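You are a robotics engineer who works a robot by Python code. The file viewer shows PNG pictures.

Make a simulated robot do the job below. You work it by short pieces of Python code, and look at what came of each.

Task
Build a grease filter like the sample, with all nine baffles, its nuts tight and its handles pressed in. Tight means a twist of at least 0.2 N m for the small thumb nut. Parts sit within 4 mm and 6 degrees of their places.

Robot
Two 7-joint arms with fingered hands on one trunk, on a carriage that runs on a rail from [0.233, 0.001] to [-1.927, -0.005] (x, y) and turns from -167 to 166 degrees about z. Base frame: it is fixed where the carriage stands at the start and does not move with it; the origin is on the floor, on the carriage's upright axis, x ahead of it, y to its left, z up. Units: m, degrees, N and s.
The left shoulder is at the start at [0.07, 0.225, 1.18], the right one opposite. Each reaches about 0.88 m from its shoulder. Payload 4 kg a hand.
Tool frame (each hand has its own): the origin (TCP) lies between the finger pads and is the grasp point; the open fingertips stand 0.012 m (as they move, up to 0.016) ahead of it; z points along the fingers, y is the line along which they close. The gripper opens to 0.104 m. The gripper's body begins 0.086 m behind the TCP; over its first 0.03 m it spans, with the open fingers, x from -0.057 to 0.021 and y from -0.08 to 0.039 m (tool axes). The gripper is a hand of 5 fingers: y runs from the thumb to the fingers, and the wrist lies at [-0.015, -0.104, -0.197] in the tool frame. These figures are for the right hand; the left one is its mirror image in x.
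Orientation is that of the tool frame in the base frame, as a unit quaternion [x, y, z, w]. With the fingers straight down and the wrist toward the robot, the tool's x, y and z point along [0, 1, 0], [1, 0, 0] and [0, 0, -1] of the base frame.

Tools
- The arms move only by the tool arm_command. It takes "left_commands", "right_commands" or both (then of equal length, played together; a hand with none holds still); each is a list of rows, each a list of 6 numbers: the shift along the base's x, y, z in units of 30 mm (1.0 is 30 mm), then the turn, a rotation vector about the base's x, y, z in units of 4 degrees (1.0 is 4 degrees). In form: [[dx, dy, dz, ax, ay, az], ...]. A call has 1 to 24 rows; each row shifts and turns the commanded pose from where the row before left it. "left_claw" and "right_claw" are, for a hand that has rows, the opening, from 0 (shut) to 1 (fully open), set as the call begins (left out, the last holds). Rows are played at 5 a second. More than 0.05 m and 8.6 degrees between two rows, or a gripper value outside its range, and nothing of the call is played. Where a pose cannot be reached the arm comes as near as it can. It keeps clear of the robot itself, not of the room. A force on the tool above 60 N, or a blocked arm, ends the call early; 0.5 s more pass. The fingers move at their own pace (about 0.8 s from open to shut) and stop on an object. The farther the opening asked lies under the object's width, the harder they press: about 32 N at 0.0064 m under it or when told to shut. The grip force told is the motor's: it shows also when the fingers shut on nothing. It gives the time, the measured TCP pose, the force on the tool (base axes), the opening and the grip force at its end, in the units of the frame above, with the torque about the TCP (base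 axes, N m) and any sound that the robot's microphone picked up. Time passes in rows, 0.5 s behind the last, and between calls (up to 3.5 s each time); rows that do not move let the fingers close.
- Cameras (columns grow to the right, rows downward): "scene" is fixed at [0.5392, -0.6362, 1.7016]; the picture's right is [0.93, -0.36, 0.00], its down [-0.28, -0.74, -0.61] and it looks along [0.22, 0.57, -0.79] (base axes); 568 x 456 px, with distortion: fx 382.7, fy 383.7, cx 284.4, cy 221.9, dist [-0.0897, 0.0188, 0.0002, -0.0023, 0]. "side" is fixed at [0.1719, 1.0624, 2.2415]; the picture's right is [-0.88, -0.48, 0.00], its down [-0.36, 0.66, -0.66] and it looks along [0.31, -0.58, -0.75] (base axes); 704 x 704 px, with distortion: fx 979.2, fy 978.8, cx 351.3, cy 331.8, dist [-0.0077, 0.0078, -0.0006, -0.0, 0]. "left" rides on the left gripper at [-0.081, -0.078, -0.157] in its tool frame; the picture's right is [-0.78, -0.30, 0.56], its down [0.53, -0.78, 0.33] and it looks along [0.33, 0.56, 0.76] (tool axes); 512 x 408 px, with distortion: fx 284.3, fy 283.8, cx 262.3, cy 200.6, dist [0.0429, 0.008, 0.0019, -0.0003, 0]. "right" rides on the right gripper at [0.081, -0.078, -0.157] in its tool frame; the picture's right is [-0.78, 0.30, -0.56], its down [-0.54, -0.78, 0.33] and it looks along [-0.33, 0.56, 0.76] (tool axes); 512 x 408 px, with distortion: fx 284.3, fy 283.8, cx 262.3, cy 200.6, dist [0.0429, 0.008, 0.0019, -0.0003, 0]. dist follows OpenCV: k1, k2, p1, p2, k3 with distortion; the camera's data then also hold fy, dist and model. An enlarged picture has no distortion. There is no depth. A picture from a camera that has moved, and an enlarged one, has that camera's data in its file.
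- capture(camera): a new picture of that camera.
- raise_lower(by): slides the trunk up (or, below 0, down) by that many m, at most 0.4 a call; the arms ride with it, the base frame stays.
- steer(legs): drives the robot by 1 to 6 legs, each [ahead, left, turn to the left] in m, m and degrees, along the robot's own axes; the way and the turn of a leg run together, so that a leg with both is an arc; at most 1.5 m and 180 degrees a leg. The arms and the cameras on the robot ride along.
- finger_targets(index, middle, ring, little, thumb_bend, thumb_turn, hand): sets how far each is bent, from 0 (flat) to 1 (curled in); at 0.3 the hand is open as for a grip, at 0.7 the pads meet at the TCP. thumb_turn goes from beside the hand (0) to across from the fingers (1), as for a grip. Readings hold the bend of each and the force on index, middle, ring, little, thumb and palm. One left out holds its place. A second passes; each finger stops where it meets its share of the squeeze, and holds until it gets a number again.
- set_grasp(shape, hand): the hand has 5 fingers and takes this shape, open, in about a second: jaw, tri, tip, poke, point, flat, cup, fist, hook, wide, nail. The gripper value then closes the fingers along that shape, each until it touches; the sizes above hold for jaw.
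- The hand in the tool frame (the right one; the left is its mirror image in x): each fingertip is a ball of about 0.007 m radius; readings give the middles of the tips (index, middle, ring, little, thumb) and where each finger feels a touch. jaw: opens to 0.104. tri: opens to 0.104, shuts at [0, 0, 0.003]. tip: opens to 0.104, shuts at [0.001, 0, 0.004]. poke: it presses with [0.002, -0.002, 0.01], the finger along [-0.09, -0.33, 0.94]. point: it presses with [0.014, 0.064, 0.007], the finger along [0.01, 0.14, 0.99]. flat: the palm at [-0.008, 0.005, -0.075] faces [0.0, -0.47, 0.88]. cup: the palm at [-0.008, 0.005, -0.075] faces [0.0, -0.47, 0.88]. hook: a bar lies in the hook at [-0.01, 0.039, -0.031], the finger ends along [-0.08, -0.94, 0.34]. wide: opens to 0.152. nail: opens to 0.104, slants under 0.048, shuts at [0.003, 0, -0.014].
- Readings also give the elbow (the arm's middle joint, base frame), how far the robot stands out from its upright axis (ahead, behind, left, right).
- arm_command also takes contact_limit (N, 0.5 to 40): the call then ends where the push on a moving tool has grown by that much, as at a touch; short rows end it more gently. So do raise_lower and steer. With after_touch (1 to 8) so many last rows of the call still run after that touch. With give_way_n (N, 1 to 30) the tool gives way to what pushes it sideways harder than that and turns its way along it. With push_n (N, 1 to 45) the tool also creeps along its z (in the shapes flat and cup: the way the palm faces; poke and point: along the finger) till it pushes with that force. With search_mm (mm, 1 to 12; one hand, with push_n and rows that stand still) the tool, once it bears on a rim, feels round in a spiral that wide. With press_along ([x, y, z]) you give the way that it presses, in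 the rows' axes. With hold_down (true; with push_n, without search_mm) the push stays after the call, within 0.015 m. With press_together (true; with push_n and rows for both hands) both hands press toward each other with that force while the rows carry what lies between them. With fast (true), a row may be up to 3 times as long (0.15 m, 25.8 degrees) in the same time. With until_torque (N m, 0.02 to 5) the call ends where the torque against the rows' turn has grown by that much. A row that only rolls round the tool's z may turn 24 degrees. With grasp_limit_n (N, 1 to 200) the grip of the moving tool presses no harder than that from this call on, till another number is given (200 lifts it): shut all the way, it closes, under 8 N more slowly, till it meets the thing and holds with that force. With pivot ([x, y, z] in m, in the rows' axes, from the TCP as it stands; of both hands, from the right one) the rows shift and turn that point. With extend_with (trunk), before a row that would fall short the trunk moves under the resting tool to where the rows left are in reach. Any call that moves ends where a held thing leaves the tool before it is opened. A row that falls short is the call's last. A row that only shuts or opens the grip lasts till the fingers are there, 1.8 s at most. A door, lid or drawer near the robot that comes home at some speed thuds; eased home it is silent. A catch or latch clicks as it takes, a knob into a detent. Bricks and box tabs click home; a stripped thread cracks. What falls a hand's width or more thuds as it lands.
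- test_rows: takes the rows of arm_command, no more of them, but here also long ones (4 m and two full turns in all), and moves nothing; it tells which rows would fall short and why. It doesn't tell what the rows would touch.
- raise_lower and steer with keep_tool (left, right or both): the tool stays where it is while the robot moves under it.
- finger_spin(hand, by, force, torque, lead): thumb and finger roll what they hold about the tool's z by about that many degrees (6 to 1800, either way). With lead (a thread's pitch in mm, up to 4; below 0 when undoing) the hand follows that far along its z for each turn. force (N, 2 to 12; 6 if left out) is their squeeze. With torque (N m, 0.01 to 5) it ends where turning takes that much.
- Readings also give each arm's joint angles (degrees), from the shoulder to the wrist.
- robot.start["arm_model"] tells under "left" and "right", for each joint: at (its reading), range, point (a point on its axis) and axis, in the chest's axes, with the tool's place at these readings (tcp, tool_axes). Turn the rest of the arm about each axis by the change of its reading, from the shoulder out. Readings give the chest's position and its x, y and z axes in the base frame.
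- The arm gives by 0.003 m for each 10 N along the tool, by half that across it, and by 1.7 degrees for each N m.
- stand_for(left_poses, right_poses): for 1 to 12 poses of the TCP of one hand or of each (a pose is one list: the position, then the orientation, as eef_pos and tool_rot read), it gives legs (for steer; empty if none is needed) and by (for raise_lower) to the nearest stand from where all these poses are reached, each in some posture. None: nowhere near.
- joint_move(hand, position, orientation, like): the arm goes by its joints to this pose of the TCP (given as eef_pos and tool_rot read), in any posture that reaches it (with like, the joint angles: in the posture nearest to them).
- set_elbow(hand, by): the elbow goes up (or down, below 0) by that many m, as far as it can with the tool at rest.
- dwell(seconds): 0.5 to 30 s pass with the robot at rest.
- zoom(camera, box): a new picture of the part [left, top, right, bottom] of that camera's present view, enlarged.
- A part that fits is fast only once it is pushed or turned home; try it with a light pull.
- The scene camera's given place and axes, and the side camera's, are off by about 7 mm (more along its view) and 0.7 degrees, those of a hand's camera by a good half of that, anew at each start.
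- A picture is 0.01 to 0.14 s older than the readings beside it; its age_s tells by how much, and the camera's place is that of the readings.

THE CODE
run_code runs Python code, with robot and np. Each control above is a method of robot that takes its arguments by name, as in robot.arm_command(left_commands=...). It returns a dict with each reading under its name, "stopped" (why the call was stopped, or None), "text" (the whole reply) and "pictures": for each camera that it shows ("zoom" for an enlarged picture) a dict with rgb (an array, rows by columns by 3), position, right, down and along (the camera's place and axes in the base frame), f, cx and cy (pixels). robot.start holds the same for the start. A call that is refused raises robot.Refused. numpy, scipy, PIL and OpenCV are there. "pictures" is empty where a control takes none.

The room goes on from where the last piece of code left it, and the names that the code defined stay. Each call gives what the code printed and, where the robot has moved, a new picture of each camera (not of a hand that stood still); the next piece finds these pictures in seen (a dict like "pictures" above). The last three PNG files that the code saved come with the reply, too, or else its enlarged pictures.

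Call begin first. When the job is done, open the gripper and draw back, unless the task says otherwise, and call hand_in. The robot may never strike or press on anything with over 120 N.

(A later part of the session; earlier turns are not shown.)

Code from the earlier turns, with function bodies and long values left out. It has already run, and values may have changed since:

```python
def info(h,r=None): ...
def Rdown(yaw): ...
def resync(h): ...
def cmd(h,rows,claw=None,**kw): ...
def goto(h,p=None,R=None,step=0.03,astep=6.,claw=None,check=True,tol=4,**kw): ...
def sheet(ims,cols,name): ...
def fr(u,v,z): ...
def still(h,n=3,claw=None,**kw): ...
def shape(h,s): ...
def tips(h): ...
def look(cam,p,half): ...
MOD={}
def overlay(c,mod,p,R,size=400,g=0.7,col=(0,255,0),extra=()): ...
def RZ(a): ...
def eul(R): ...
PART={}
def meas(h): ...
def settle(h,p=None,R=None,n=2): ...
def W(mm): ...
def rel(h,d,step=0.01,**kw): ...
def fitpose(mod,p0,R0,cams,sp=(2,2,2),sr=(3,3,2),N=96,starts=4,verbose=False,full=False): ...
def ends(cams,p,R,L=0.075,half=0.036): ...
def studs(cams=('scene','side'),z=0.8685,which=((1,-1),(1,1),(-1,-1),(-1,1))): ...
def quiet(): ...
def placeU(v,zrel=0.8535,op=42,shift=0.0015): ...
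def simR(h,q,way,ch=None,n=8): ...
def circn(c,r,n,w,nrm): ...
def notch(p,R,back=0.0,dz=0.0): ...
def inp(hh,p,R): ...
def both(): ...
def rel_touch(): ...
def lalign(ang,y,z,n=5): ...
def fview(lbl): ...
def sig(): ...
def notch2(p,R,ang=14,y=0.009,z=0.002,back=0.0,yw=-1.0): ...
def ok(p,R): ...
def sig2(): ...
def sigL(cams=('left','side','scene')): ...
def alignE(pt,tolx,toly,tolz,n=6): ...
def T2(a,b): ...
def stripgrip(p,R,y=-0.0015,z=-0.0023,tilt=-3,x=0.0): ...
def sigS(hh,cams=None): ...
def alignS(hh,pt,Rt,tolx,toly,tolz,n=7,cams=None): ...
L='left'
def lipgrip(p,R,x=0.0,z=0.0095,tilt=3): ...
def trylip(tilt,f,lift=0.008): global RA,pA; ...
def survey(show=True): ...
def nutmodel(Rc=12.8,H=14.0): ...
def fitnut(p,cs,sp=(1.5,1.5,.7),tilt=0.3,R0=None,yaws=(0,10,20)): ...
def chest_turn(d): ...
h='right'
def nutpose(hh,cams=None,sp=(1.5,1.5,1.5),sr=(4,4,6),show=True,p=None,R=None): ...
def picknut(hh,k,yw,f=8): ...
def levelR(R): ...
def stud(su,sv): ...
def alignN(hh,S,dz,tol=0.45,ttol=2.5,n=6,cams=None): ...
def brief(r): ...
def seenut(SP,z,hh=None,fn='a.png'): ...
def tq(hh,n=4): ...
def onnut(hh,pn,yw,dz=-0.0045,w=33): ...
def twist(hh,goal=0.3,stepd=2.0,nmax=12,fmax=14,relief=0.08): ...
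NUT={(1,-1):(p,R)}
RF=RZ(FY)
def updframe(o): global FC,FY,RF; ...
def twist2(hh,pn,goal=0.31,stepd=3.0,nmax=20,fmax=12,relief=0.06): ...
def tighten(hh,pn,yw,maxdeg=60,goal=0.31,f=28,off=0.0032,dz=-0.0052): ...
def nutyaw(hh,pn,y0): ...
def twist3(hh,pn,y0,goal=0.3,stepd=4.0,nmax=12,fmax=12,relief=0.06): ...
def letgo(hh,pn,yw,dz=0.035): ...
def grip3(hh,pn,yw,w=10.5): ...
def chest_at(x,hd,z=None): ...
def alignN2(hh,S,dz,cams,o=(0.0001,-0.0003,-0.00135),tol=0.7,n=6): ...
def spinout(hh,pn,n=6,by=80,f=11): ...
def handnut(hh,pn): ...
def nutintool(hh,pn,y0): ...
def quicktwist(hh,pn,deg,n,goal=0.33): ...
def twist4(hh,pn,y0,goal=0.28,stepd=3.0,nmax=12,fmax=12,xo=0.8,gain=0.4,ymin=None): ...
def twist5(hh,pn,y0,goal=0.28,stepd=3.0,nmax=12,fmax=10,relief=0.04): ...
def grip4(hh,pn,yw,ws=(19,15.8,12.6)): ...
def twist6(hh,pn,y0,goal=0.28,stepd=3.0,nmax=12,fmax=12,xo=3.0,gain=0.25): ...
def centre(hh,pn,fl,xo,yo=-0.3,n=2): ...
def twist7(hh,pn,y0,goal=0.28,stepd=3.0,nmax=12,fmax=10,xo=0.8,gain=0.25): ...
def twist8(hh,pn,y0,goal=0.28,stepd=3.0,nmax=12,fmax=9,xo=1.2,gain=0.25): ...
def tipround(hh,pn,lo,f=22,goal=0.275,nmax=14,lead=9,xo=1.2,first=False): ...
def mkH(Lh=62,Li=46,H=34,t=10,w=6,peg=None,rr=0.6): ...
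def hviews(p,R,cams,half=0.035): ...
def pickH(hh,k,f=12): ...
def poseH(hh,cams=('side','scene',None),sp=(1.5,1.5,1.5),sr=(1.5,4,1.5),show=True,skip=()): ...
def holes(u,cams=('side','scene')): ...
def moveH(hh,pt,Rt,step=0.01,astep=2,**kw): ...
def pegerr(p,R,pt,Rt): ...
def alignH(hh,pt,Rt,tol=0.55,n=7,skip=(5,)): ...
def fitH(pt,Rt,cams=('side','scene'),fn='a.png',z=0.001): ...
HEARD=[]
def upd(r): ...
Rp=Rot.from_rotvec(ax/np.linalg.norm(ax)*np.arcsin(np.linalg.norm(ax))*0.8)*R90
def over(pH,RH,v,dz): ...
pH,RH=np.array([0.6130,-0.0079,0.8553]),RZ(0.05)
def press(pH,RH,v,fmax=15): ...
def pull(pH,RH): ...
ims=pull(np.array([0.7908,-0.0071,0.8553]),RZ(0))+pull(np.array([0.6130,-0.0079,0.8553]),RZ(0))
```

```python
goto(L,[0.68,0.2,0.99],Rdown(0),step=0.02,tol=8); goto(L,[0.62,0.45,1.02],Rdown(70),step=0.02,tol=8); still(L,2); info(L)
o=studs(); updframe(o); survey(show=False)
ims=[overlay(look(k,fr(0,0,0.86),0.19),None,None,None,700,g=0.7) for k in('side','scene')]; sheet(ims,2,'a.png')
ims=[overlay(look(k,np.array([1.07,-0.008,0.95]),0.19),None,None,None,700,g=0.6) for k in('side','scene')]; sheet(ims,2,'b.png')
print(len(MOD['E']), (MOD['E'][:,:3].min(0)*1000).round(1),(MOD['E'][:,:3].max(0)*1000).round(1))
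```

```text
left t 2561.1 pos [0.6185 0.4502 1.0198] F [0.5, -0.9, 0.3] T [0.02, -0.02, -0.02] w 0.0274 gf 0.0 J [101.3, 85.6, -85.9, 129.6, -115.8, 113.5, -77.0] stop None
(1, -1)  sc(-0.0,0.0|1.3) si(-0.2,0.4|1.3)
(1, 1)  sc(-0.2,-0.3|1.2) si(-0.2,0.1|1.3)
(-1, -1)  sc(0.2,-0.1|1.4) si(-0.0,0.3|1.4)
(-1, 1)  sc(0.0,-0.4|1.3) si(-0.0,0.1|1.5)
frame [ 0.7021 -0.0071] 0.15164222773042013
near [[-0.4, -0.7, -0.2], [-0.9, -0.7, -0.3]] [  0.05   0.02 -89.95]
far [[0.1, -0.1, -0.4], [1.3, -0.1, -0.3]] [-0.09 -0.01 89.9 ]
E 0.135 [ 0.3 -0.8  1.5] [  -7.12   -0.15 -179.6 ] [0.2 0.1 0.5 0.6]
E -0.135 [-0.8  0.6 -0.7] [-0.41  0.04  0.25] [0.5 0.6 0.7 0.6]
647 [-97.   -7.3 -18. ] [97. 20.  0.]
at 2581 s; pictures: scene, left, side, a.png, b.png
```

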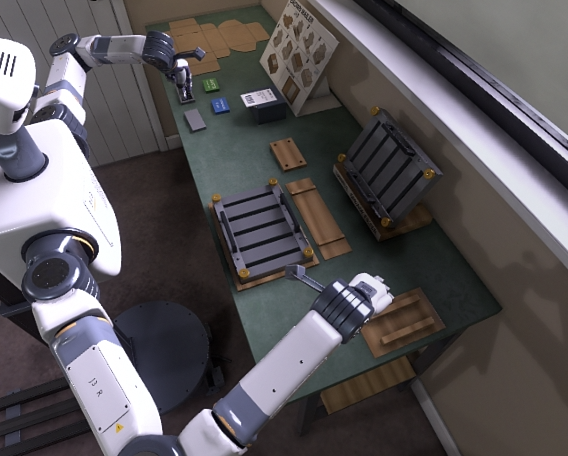

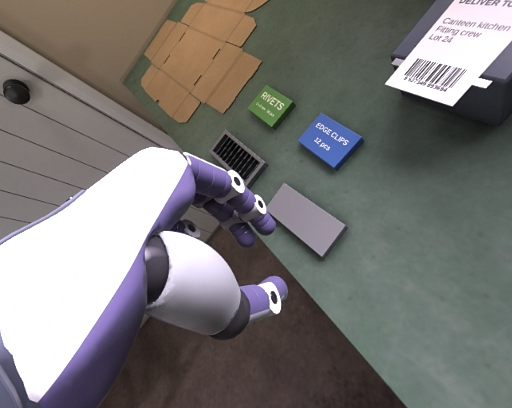

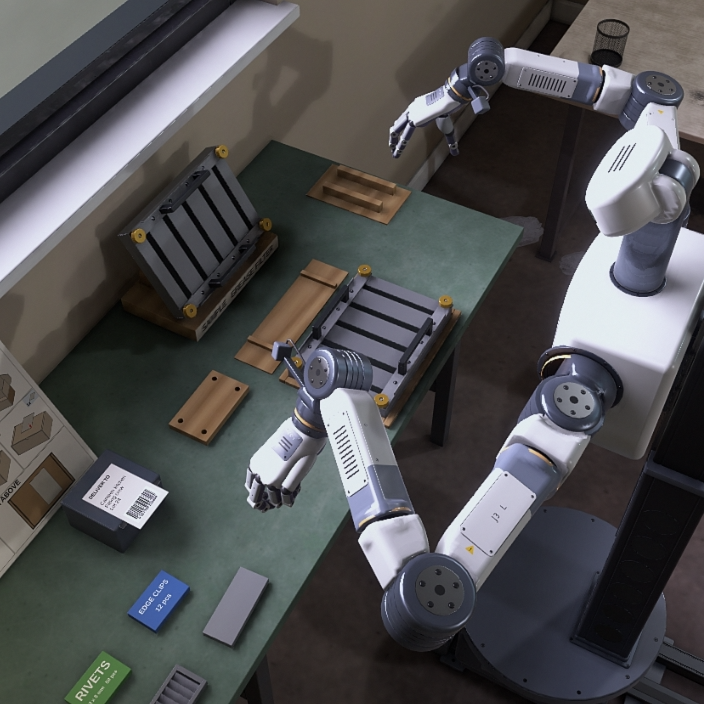

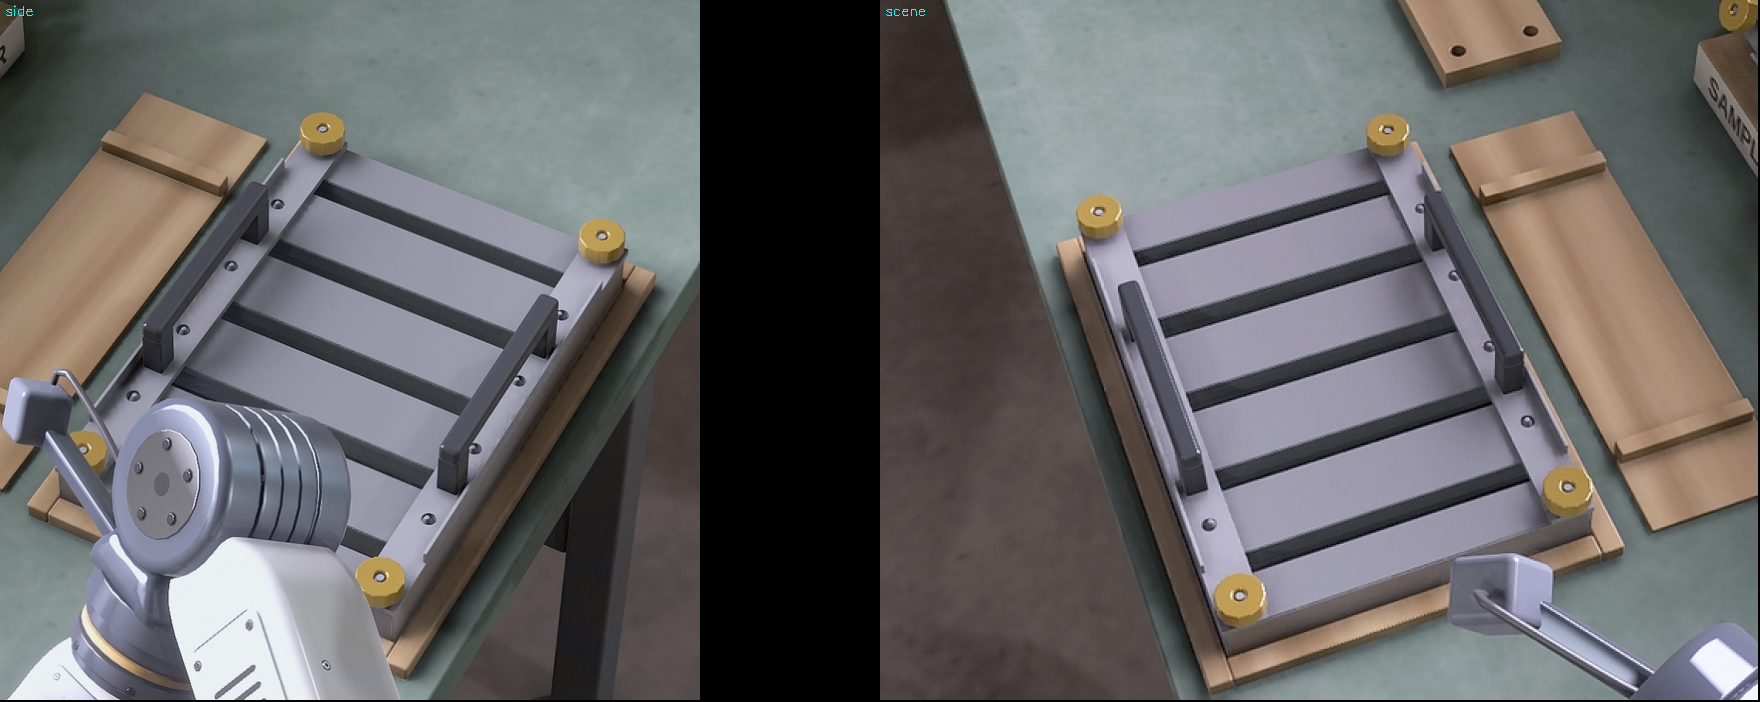

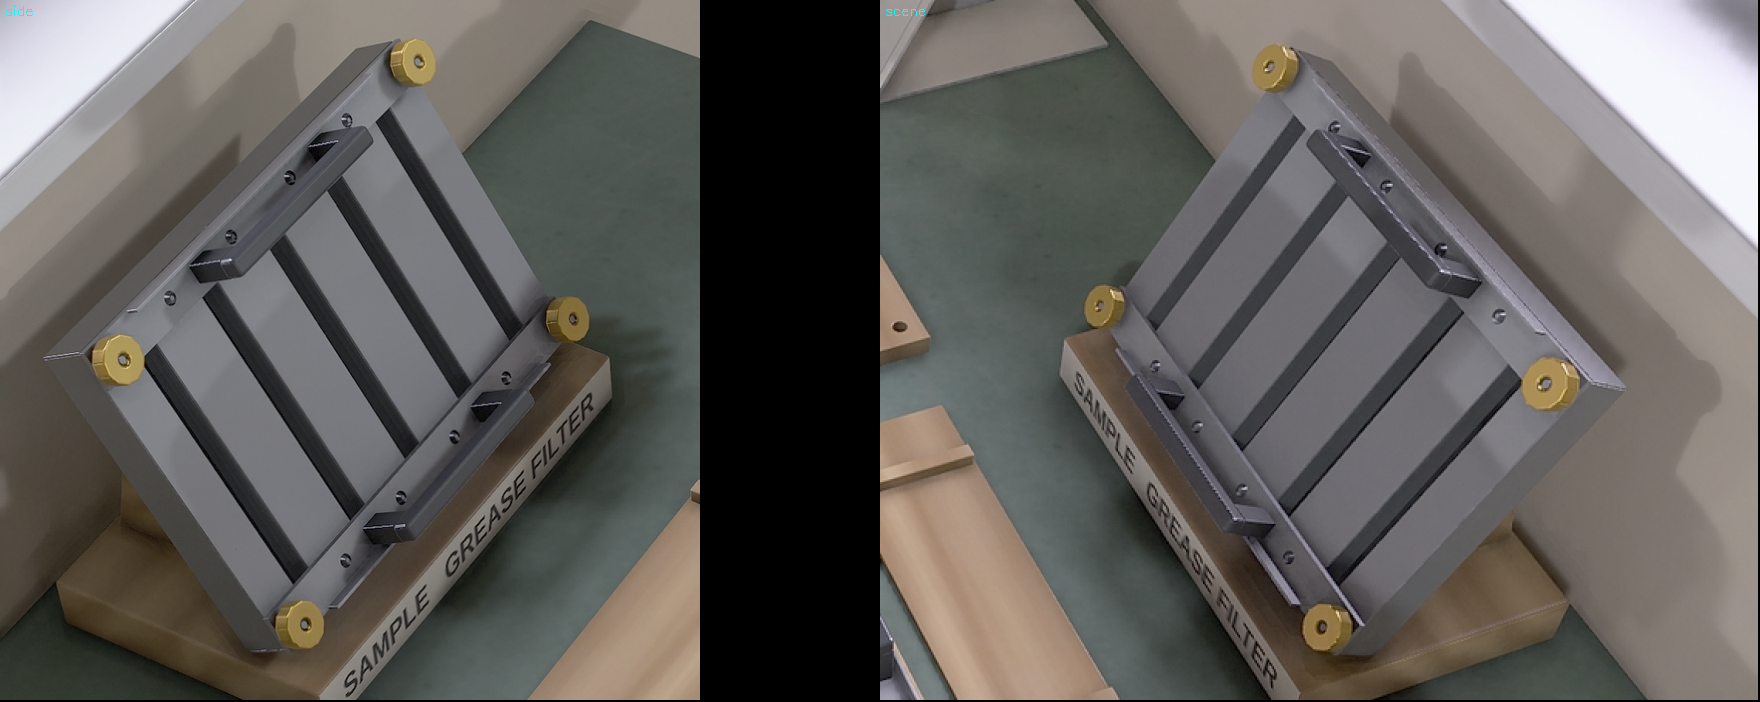

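```python
goto(L,[0.52,0.60,1.03],Rdown(70),step=0.02,tol=8); shape(L,'jaw'); resync(L); still(L,2,1.0); info(L)
survey(show=False)
ims=[]
for v,yaw,sg in ((0.135,180,1),(-0.135,0,-1)):
    p0=fr(0,v,0.8518); cs=ends(['side','scene'],p0,RF,0.04)
    p,R,q=fitpose('E',p0,RF*RZ(yaw),cs,(.3,.7,.7),(2,.5,.5),full=True); print('E',v,((p-p0)*1000).round(1),eul(R),q.round(1)); ims+=[overlay(c,'E',p,R,300) for c in cs]
sheet(ims,4,'a.png')
print({k:(v[0].round(4),eul(v[1])) for k,v in PART.items() if k[0] in 'UL'})
for (su,sv),(pp,RR) in NUT.items():
    S_=stud(su,sv); cs=[c for c in (look(k,S_,0.028) for k in('side','scene'))]; p,R,q=fitnut(np.array([S_[0],S_[1],0.8693]),cs,sp=(1,1,1),tilt=0.5); print((su,sv),((p-S_)*1000).round(1),'yaw %.1f was %.1f'%(eul(R)[2]%30,eul(RR)[2]%30),q.round(1))
fitH(np.array([0.6134,-0.0079,0.8553]),RZ(0),fn='b.png',z=0); fitH(np.array([0.7907,-0.0072,0.8553]),RZ(0),fn='c.png',z=0)
```

```text
left t 2588.1 pos [0.5188 0.5986 1.0303] F [0.2, 0.1, -0.6] T [-0.01, -0.02, 0.02] w 0.1014 gf 0.0 J [108.1, 113.4, -84.4, 124.1, -120.5, 102.5, -110.7] stop None
near [[-0.5, -0.7, -0.2], [-0.9, -0.7, -0.3]] [  0.07   0.03 -89.94]
far [[0.1, -0.1, -0.4], [1.2, -0.1, -0.3]] [-0.02 -0.03 89.92]
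E 0.135 [ 0.2 -0.8 -0.9] [   0.14   -0.02 -179.76] [1.  0.7 0.4 0.4]
E -0.135 [-0.6  0.6 -0.7] [-0.35  0.07  0.24] [0.5 0.6 0.7 0.6]
E 0.135 [-0.1 -0.8 -0.9] [   0.1    -0.01 -179.76] [1.  0.7 0.4 0.4]
E -0.135 [-0.5  0.6 -0.7] [-0.37  0.06  0.26] [0.5 0.6 0.7 0.6]
{'L0': (array([0.6916, 0.1869, 0.8214]), array([0.  , 0.  , 1.45])), 'L1': (array([0.6932, 0.2627, 0.8213]), array([0. , 0. , 9.1])), 'L2': (array([0.6956, 0.3368, 0.8213]), array([0.  , 0.  , 0.16])), 'L4': (array([0.923 , 0.3852, 0.8213]), array([ 0.  ,  0.  , -4.63])), 'U0': (array([ 0.6995, -0.2183,  0.8382]), array([ 0.  ,  0.  , -4.72])), 'U1': (array([ 0.6972, -0.2878,  0.8381]), array([0.  , 0.  , 0.18])), 'U2': (array([ 0.6931, -0.3533,  0.8382]), array([0.  , 0.  , 3.09])), 'U3': (array([ 0.6956, -0.235 ,  0.8378]), array([ 0.21,  0.06, -0.69])), 'L3': (array([0.692 , 0.429 , 0.8215]), array([ 0.08,  0.07, -3.69]))}
(1, -1) [0.1 0.1 0.7] yaw 11.9 was 11.4 [0.7 0.7]
(1, 1) [ 0.1 -0.   0.8] yaw 12.5 was 12.7 [0.8 0.6]
(-1, 1) [ 0.2 -0.1  0.6] yaw 22.9 was 22.8 [0.7 0.6]
(-1, -1) [0.3 0.1 0.7] yaw 24.3 was 24.7 [0.7 0.7]
  H [ 0.6134 -0.0079  0.8562] [ 0.28 -0.67  0.12] [0.9 1.  1.  0.6]
[[0.2, 0.0, 0.6], [-0.0, 0.0, 1.1]]
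  H [ 0.7908 -0.0071  0.8557] [ 0.32 -0.05  0.16] [0.8 0.8 0.6 0.6]
[[0.3, 0.1, 0.1], [-0.0, 0.1, 0.7]]
at 2622 s; pictures: scene, left, side, a.png, b.png, c.png
```

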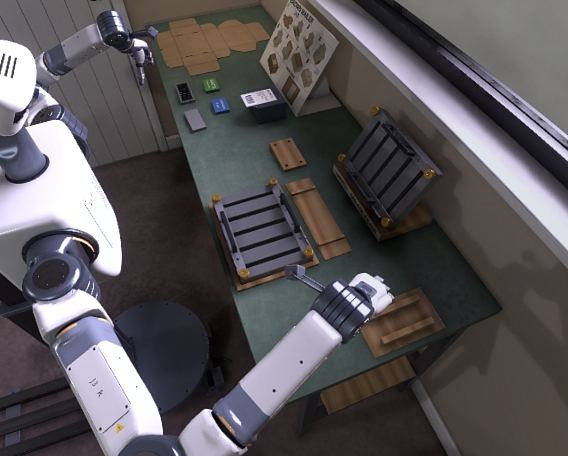

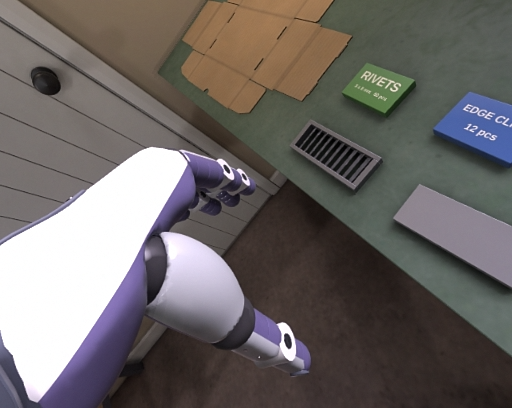

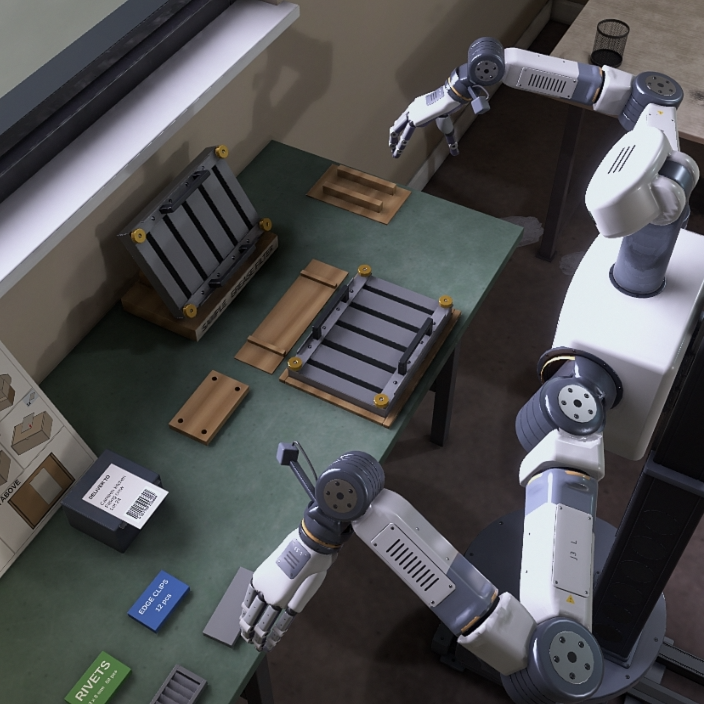

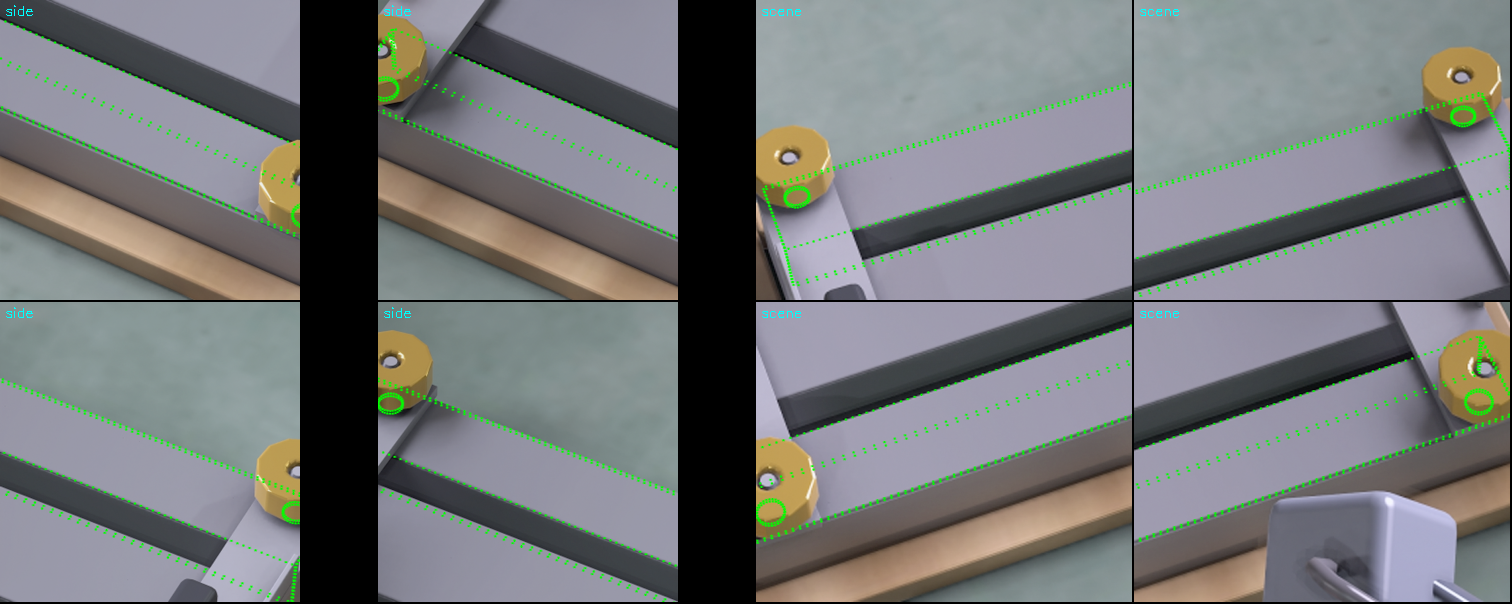

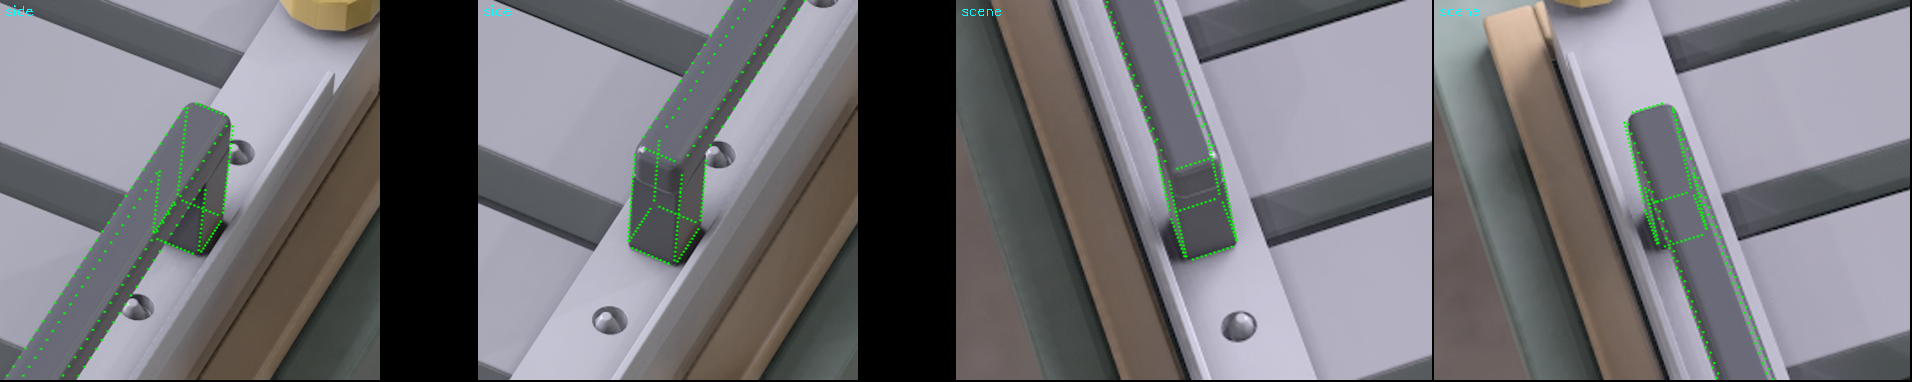

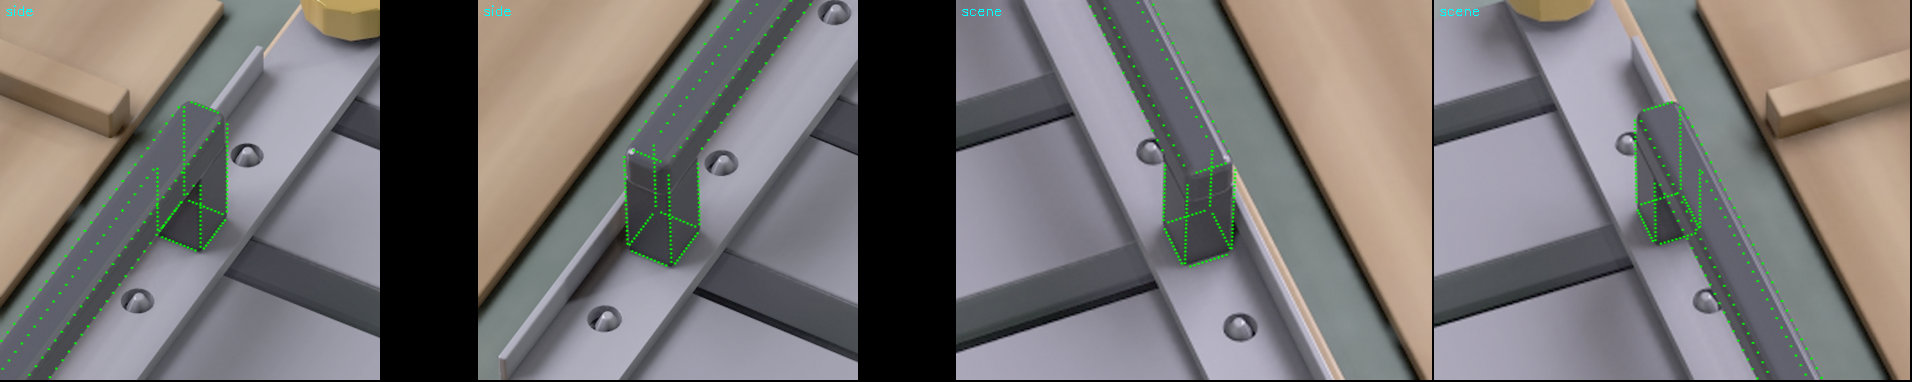

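Request:
hand_in()

```text
Handed in.
```

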